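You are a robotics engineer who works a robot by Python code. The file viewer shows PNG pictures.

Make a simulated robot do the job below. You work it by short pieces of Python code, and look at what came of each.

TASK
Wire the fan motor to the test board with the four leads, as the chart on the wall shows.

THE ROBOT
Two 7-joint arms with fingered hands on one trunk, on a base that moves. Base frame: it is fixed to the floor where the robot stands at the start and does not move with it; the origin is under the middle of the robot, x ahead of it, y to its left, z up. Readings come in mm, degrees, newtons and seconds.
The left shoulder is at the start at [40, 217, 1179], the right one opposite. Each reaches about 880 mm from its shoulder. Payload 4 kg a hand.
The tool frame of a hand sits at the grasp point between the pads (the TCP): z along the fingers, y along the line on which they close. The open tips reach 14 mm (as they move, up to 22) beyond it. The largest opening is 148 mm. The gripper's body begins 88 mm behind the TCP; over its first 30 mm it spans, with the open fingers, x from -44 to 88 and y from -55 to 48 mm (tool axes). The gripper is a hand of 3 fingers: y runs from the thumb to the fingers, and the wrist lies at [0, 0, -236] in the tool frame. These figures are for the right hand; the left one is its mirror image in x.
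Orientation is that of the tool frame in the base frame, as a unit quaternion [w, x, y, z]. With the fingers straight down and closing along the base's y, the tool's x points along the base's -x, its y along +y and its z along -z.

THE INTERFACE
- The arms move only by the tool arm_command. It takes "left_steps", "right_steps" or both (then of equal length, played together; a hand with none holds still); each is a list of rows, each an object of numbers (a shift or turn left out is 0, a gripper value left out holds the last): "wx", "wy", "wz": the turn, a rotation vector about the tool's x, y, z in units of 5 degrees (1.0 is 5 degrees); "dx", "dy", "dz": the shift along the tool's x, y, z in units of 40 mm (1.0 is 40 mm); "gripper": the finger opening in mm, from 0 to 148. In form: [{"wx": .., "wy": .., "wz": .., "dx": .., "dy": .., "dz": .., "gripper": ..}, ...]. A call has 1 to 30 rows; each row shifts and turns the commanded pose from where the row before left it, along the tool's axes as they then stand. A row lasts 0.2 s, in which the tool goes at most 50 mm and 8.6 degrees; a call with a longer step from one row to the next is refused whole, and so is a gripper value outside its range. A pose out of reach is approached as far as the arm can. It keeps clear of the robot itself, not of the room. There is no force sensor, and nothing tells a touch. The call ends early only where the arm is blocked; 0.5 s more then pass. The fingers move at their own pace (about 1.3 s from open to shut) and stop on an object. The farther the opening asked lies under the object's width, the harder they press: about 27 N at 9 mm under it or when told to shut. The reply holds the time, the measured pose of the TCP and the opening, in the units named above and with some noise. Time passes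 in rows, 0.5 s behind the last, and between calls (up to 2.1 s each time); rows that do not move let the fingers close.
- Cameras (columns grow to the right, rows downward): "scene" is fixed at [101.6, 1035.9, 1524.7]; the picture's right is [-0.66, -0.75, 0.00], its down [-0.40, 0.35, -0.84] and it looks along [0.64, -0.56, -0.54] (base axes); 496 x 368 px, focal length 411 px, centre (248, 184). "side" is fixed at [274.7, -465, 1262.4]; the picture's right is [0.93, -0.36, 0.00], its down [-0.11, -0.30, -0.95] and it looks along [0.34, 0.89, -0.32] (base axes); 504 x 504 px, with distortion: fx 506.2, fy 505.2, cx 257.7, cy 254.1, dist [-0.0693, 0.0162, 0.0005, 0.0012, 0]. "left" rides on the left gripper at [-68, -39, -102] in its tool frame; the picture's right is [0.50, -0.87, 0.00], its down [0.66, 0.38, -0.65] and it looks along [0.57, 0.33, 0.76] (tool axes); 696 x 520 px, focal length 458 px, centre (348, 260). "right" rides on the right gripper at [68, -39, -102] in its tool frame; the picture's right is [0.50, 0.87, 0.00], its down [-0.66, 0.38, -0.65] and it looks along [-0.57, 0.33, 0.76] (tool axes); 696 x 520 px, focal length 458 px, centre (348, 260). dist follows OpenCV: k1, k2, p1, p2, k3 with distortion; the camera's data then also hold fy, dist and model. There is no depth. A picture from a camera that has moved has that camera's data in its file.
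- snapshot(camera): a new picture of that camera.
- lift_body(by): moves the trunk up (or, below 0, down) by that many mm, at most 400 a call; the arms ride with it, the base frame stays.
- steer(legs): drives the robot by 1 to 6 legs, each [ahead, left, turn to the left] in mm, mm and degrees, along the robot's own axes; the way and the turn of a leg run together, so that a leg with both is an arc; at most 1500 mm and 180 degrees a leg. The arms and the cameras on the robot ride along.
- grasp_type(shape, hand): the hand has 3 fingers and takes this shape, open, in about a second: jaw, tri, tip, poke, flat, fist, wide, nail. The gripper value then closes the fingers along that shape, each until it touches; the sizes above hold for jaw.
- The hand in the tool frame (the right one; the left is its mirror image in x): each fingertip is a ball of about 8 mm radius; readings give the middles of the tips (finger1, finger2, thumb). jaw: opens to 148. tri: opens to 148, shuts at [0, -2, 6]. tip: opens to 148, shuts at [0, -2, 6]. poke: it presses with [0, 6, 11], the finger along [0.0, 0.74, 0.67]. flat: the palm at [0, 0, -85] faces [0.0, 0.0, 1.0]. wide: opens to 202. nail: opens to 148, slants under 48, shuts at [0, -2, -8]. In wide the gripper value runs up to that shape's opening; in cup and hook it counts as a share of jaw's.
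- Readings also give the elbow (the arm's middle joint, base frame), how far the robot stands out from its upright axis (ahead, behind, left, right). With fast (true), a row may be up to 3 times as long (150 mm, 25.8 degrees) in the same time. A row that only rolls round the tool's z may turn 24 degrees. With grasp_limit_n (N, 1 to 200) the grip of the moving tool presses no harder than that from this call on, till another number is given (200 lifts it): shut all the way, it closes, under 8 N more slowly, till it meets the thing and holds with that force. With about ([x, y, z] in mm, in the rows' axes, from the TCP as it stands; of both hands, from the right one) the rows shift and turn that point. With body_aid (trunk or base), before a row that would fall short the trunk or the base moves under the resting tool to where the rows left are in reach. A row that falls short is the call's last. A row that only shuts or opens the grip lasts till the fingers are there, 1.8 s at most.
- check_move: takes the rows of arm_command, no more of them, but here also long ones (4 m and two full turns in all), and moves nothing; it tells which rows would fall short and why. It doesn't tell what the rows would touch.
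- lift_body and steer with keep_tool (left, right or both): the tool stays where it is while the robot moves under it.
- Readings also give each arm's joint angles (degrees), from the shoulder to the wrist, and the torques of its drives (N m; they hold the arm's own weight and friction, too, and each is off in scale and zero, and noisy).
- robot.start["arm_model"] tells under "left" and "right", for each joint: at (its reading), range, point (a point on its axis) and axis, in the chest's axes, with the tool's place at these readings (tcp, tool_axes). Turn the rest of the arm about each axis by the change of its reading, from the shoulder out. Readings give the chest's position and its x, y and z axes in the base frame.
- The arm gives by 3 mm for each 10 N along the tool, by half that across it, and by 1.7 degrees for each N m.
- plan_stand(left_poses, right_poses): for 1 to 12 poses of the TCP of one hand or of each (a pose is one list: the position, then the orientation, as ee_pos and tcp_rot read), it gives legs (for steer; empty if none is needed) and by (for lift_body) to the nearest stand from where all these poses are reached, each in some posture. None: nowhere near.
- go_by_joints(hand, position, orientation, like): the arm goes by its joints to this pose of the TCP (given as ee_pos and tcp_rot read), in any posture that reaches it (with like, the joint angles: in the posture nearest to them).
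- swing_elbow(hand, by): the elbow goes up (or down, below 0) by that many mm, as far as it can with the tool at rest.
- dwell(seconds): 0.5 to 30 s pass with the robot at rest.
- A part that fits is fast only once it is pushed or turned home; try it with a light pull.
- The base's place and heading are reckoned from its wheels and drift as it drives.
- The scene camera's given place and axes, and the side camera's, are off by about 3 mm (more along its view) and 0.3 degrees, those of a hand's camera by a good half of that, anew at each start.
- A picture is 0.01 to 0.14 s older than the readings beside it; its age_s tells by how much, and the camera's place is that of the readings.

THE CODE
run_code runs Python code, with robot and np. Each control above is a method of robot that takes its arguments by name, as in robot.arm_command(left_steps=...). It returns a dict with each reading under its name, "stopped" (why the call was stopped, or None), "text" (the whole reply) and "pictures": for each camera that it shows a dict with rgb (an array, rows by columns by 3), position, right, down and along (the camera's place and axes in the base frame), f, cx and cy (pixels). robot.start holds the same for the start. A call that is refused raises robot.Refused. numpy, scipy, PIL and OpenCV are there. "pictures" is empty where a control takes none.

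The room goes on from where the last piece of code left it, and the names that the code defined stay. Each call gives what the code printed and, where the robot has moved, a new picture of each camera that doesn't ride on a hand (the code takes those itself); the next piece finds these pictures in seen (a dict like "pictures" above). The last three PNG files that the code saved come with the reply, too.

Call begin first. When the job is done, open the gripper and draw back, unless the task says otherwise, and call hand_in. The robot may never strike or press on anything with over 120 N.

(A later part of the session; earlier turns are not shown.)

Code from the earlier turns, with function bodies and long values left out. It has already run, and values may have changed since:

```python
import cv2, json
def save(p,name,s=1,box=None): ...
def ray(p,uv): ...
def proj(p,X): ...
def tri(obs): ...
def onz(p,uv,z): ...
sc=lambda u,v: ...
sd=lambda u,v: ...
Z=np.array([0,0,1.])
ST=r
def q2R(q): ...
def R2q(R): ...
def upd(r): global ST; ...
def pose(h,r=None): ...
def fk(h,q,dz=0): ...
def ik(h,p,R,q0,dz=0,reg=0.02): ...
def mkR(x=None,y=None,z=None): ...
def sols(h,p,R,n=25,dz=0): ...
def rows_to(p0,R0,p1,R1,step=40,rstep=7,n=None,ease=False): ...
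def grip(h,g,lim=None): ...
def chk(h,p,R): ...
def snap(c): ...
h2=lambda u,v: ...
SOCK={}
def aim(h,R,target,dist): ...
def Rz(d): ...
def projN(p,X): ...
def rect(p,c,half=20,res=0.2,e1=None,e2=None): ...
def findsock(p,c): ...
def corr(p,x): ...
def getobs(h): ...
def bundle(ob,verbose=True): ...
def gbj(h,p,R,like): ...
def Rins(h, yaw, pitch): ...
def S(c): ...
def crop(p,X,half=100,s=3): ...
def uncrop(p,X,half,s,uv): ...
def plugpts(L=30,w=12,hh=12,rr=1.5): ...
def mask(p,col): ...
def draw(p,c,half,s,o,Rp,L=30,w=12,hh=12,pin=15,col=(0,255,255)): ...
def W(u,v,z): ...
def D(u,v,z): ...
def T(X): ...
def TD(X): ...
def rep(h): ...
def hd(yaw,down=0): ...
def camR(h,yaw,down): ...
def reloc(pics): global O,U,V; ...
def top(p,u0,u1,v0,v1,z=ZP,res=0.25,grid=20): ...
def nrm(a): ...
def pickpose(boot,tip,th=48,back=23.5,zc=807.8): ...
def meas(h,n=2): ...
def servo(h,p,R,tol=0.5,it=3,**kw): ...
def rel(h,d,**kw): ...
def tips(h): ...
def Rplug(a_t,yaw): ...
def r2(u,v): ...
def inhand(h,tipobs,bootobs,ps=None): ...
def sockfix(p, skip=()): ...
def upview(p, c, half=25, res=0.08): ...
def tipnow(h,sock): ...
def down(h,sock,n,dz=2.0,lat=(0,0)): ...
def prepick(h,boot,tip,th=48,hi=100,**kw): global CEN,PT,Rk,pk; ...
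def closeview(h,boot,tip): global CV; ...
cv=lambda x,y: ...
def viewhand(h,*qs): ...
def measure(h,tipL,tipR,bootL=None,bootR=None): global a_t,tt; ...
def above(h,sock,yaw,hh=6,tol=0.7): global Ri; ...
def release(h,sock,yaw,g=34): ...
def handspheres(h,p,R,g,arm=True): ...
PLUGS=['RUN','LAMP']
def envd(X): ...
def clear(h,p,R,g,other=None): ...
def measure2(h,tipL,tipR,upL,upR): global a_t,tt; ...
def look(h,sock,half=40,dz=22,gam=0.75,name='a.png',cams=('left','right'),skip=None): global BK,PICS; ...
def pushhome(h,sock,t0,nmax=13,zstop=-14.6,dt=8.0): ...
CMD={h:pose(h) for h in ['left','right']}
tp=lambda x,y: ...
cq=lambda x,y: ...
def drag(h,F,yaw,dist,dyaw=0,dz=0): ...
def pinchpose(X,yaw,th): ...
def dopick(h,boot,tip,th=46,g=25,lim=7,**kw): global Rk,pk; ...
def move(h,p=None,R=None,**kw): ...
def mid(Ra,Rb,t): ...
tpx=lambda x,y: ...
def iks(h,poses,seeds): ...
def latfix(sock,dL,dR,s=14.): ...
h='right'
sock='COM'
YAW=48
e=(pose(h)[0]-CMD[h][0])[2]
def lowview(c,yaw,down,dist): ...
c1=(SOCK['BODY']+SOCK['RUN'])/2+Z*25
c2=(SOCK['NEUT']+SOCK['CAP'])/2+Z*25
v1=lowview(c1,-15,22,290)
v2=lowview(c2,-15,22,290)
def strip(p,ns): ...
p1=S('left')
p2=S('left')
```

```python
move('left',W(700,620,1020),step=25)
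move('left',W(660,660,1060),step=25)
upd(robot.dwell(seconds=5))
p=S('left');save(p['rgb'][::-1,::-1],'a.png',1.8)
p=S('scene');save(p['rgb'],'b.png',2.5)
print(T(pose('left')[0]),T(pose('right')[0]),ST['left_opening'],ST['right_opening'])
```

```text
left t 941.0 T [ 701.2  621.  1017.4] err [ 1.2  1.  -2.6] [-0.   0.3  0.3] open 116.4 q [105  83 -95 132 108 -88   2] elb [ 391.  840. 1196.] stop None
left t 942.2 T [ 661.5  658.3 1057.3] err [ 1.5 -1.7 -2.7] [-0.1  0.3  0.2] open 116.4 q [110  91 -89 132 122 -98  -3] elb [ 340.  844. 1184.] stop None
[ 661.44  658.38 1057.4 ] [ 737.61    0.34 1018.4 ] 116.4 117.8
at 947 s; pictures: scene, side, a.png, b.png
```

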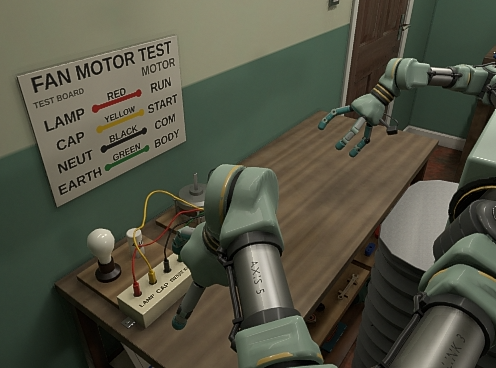

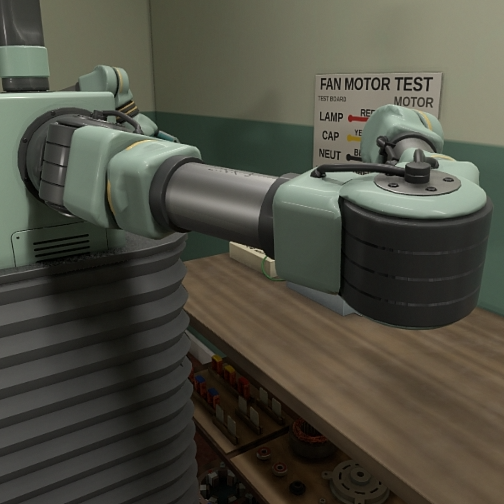

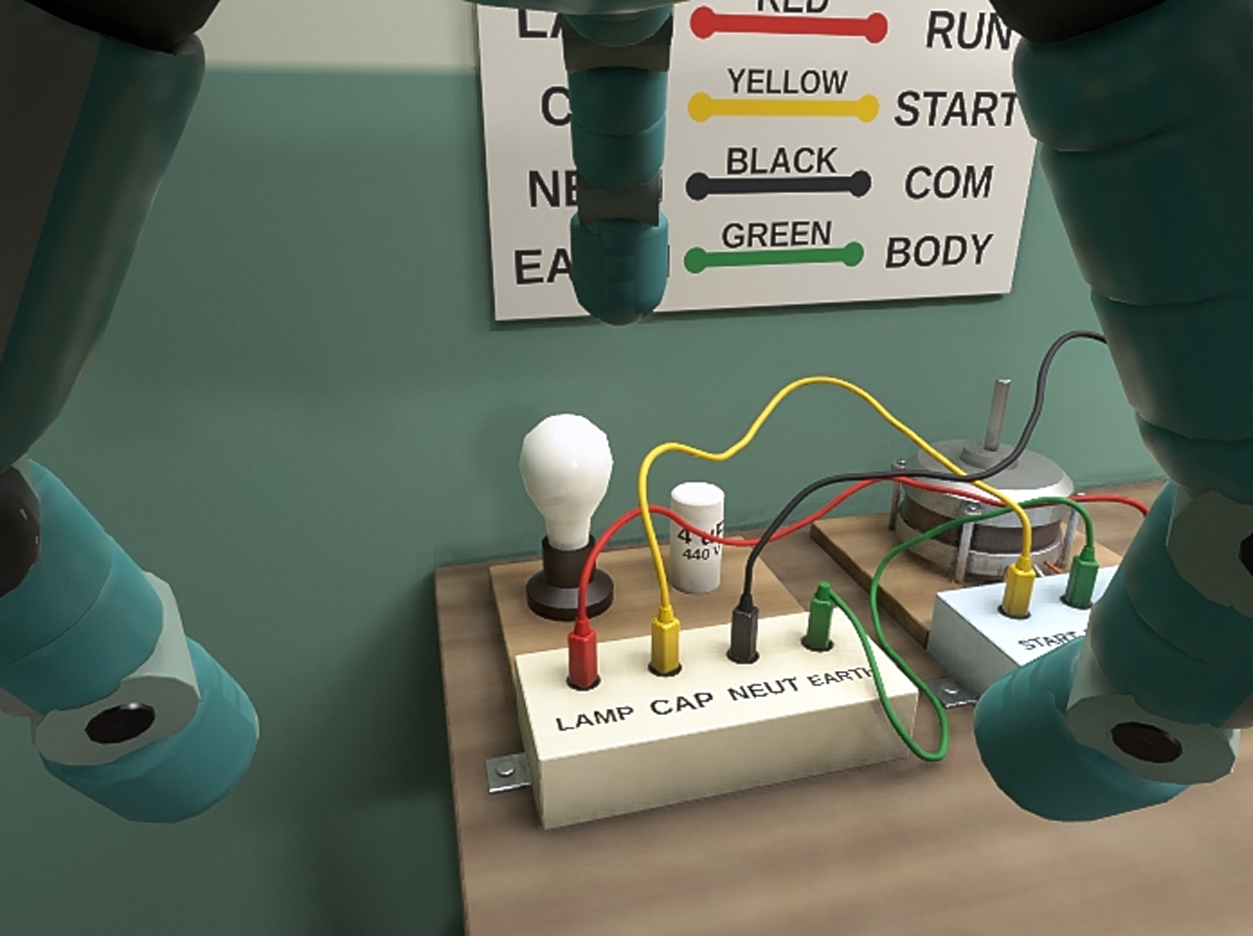

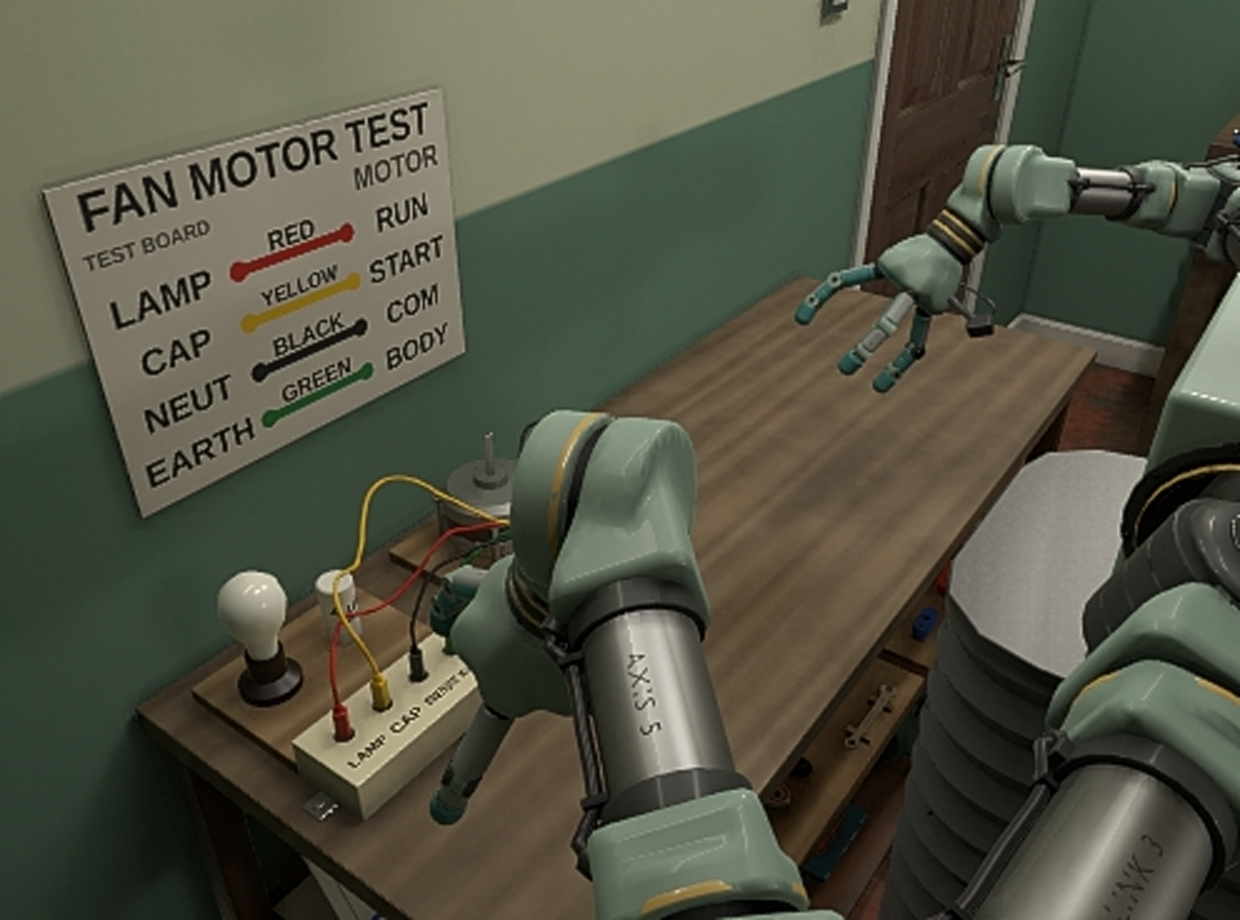

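Request:
hand_in()

```text
Handed in.
```

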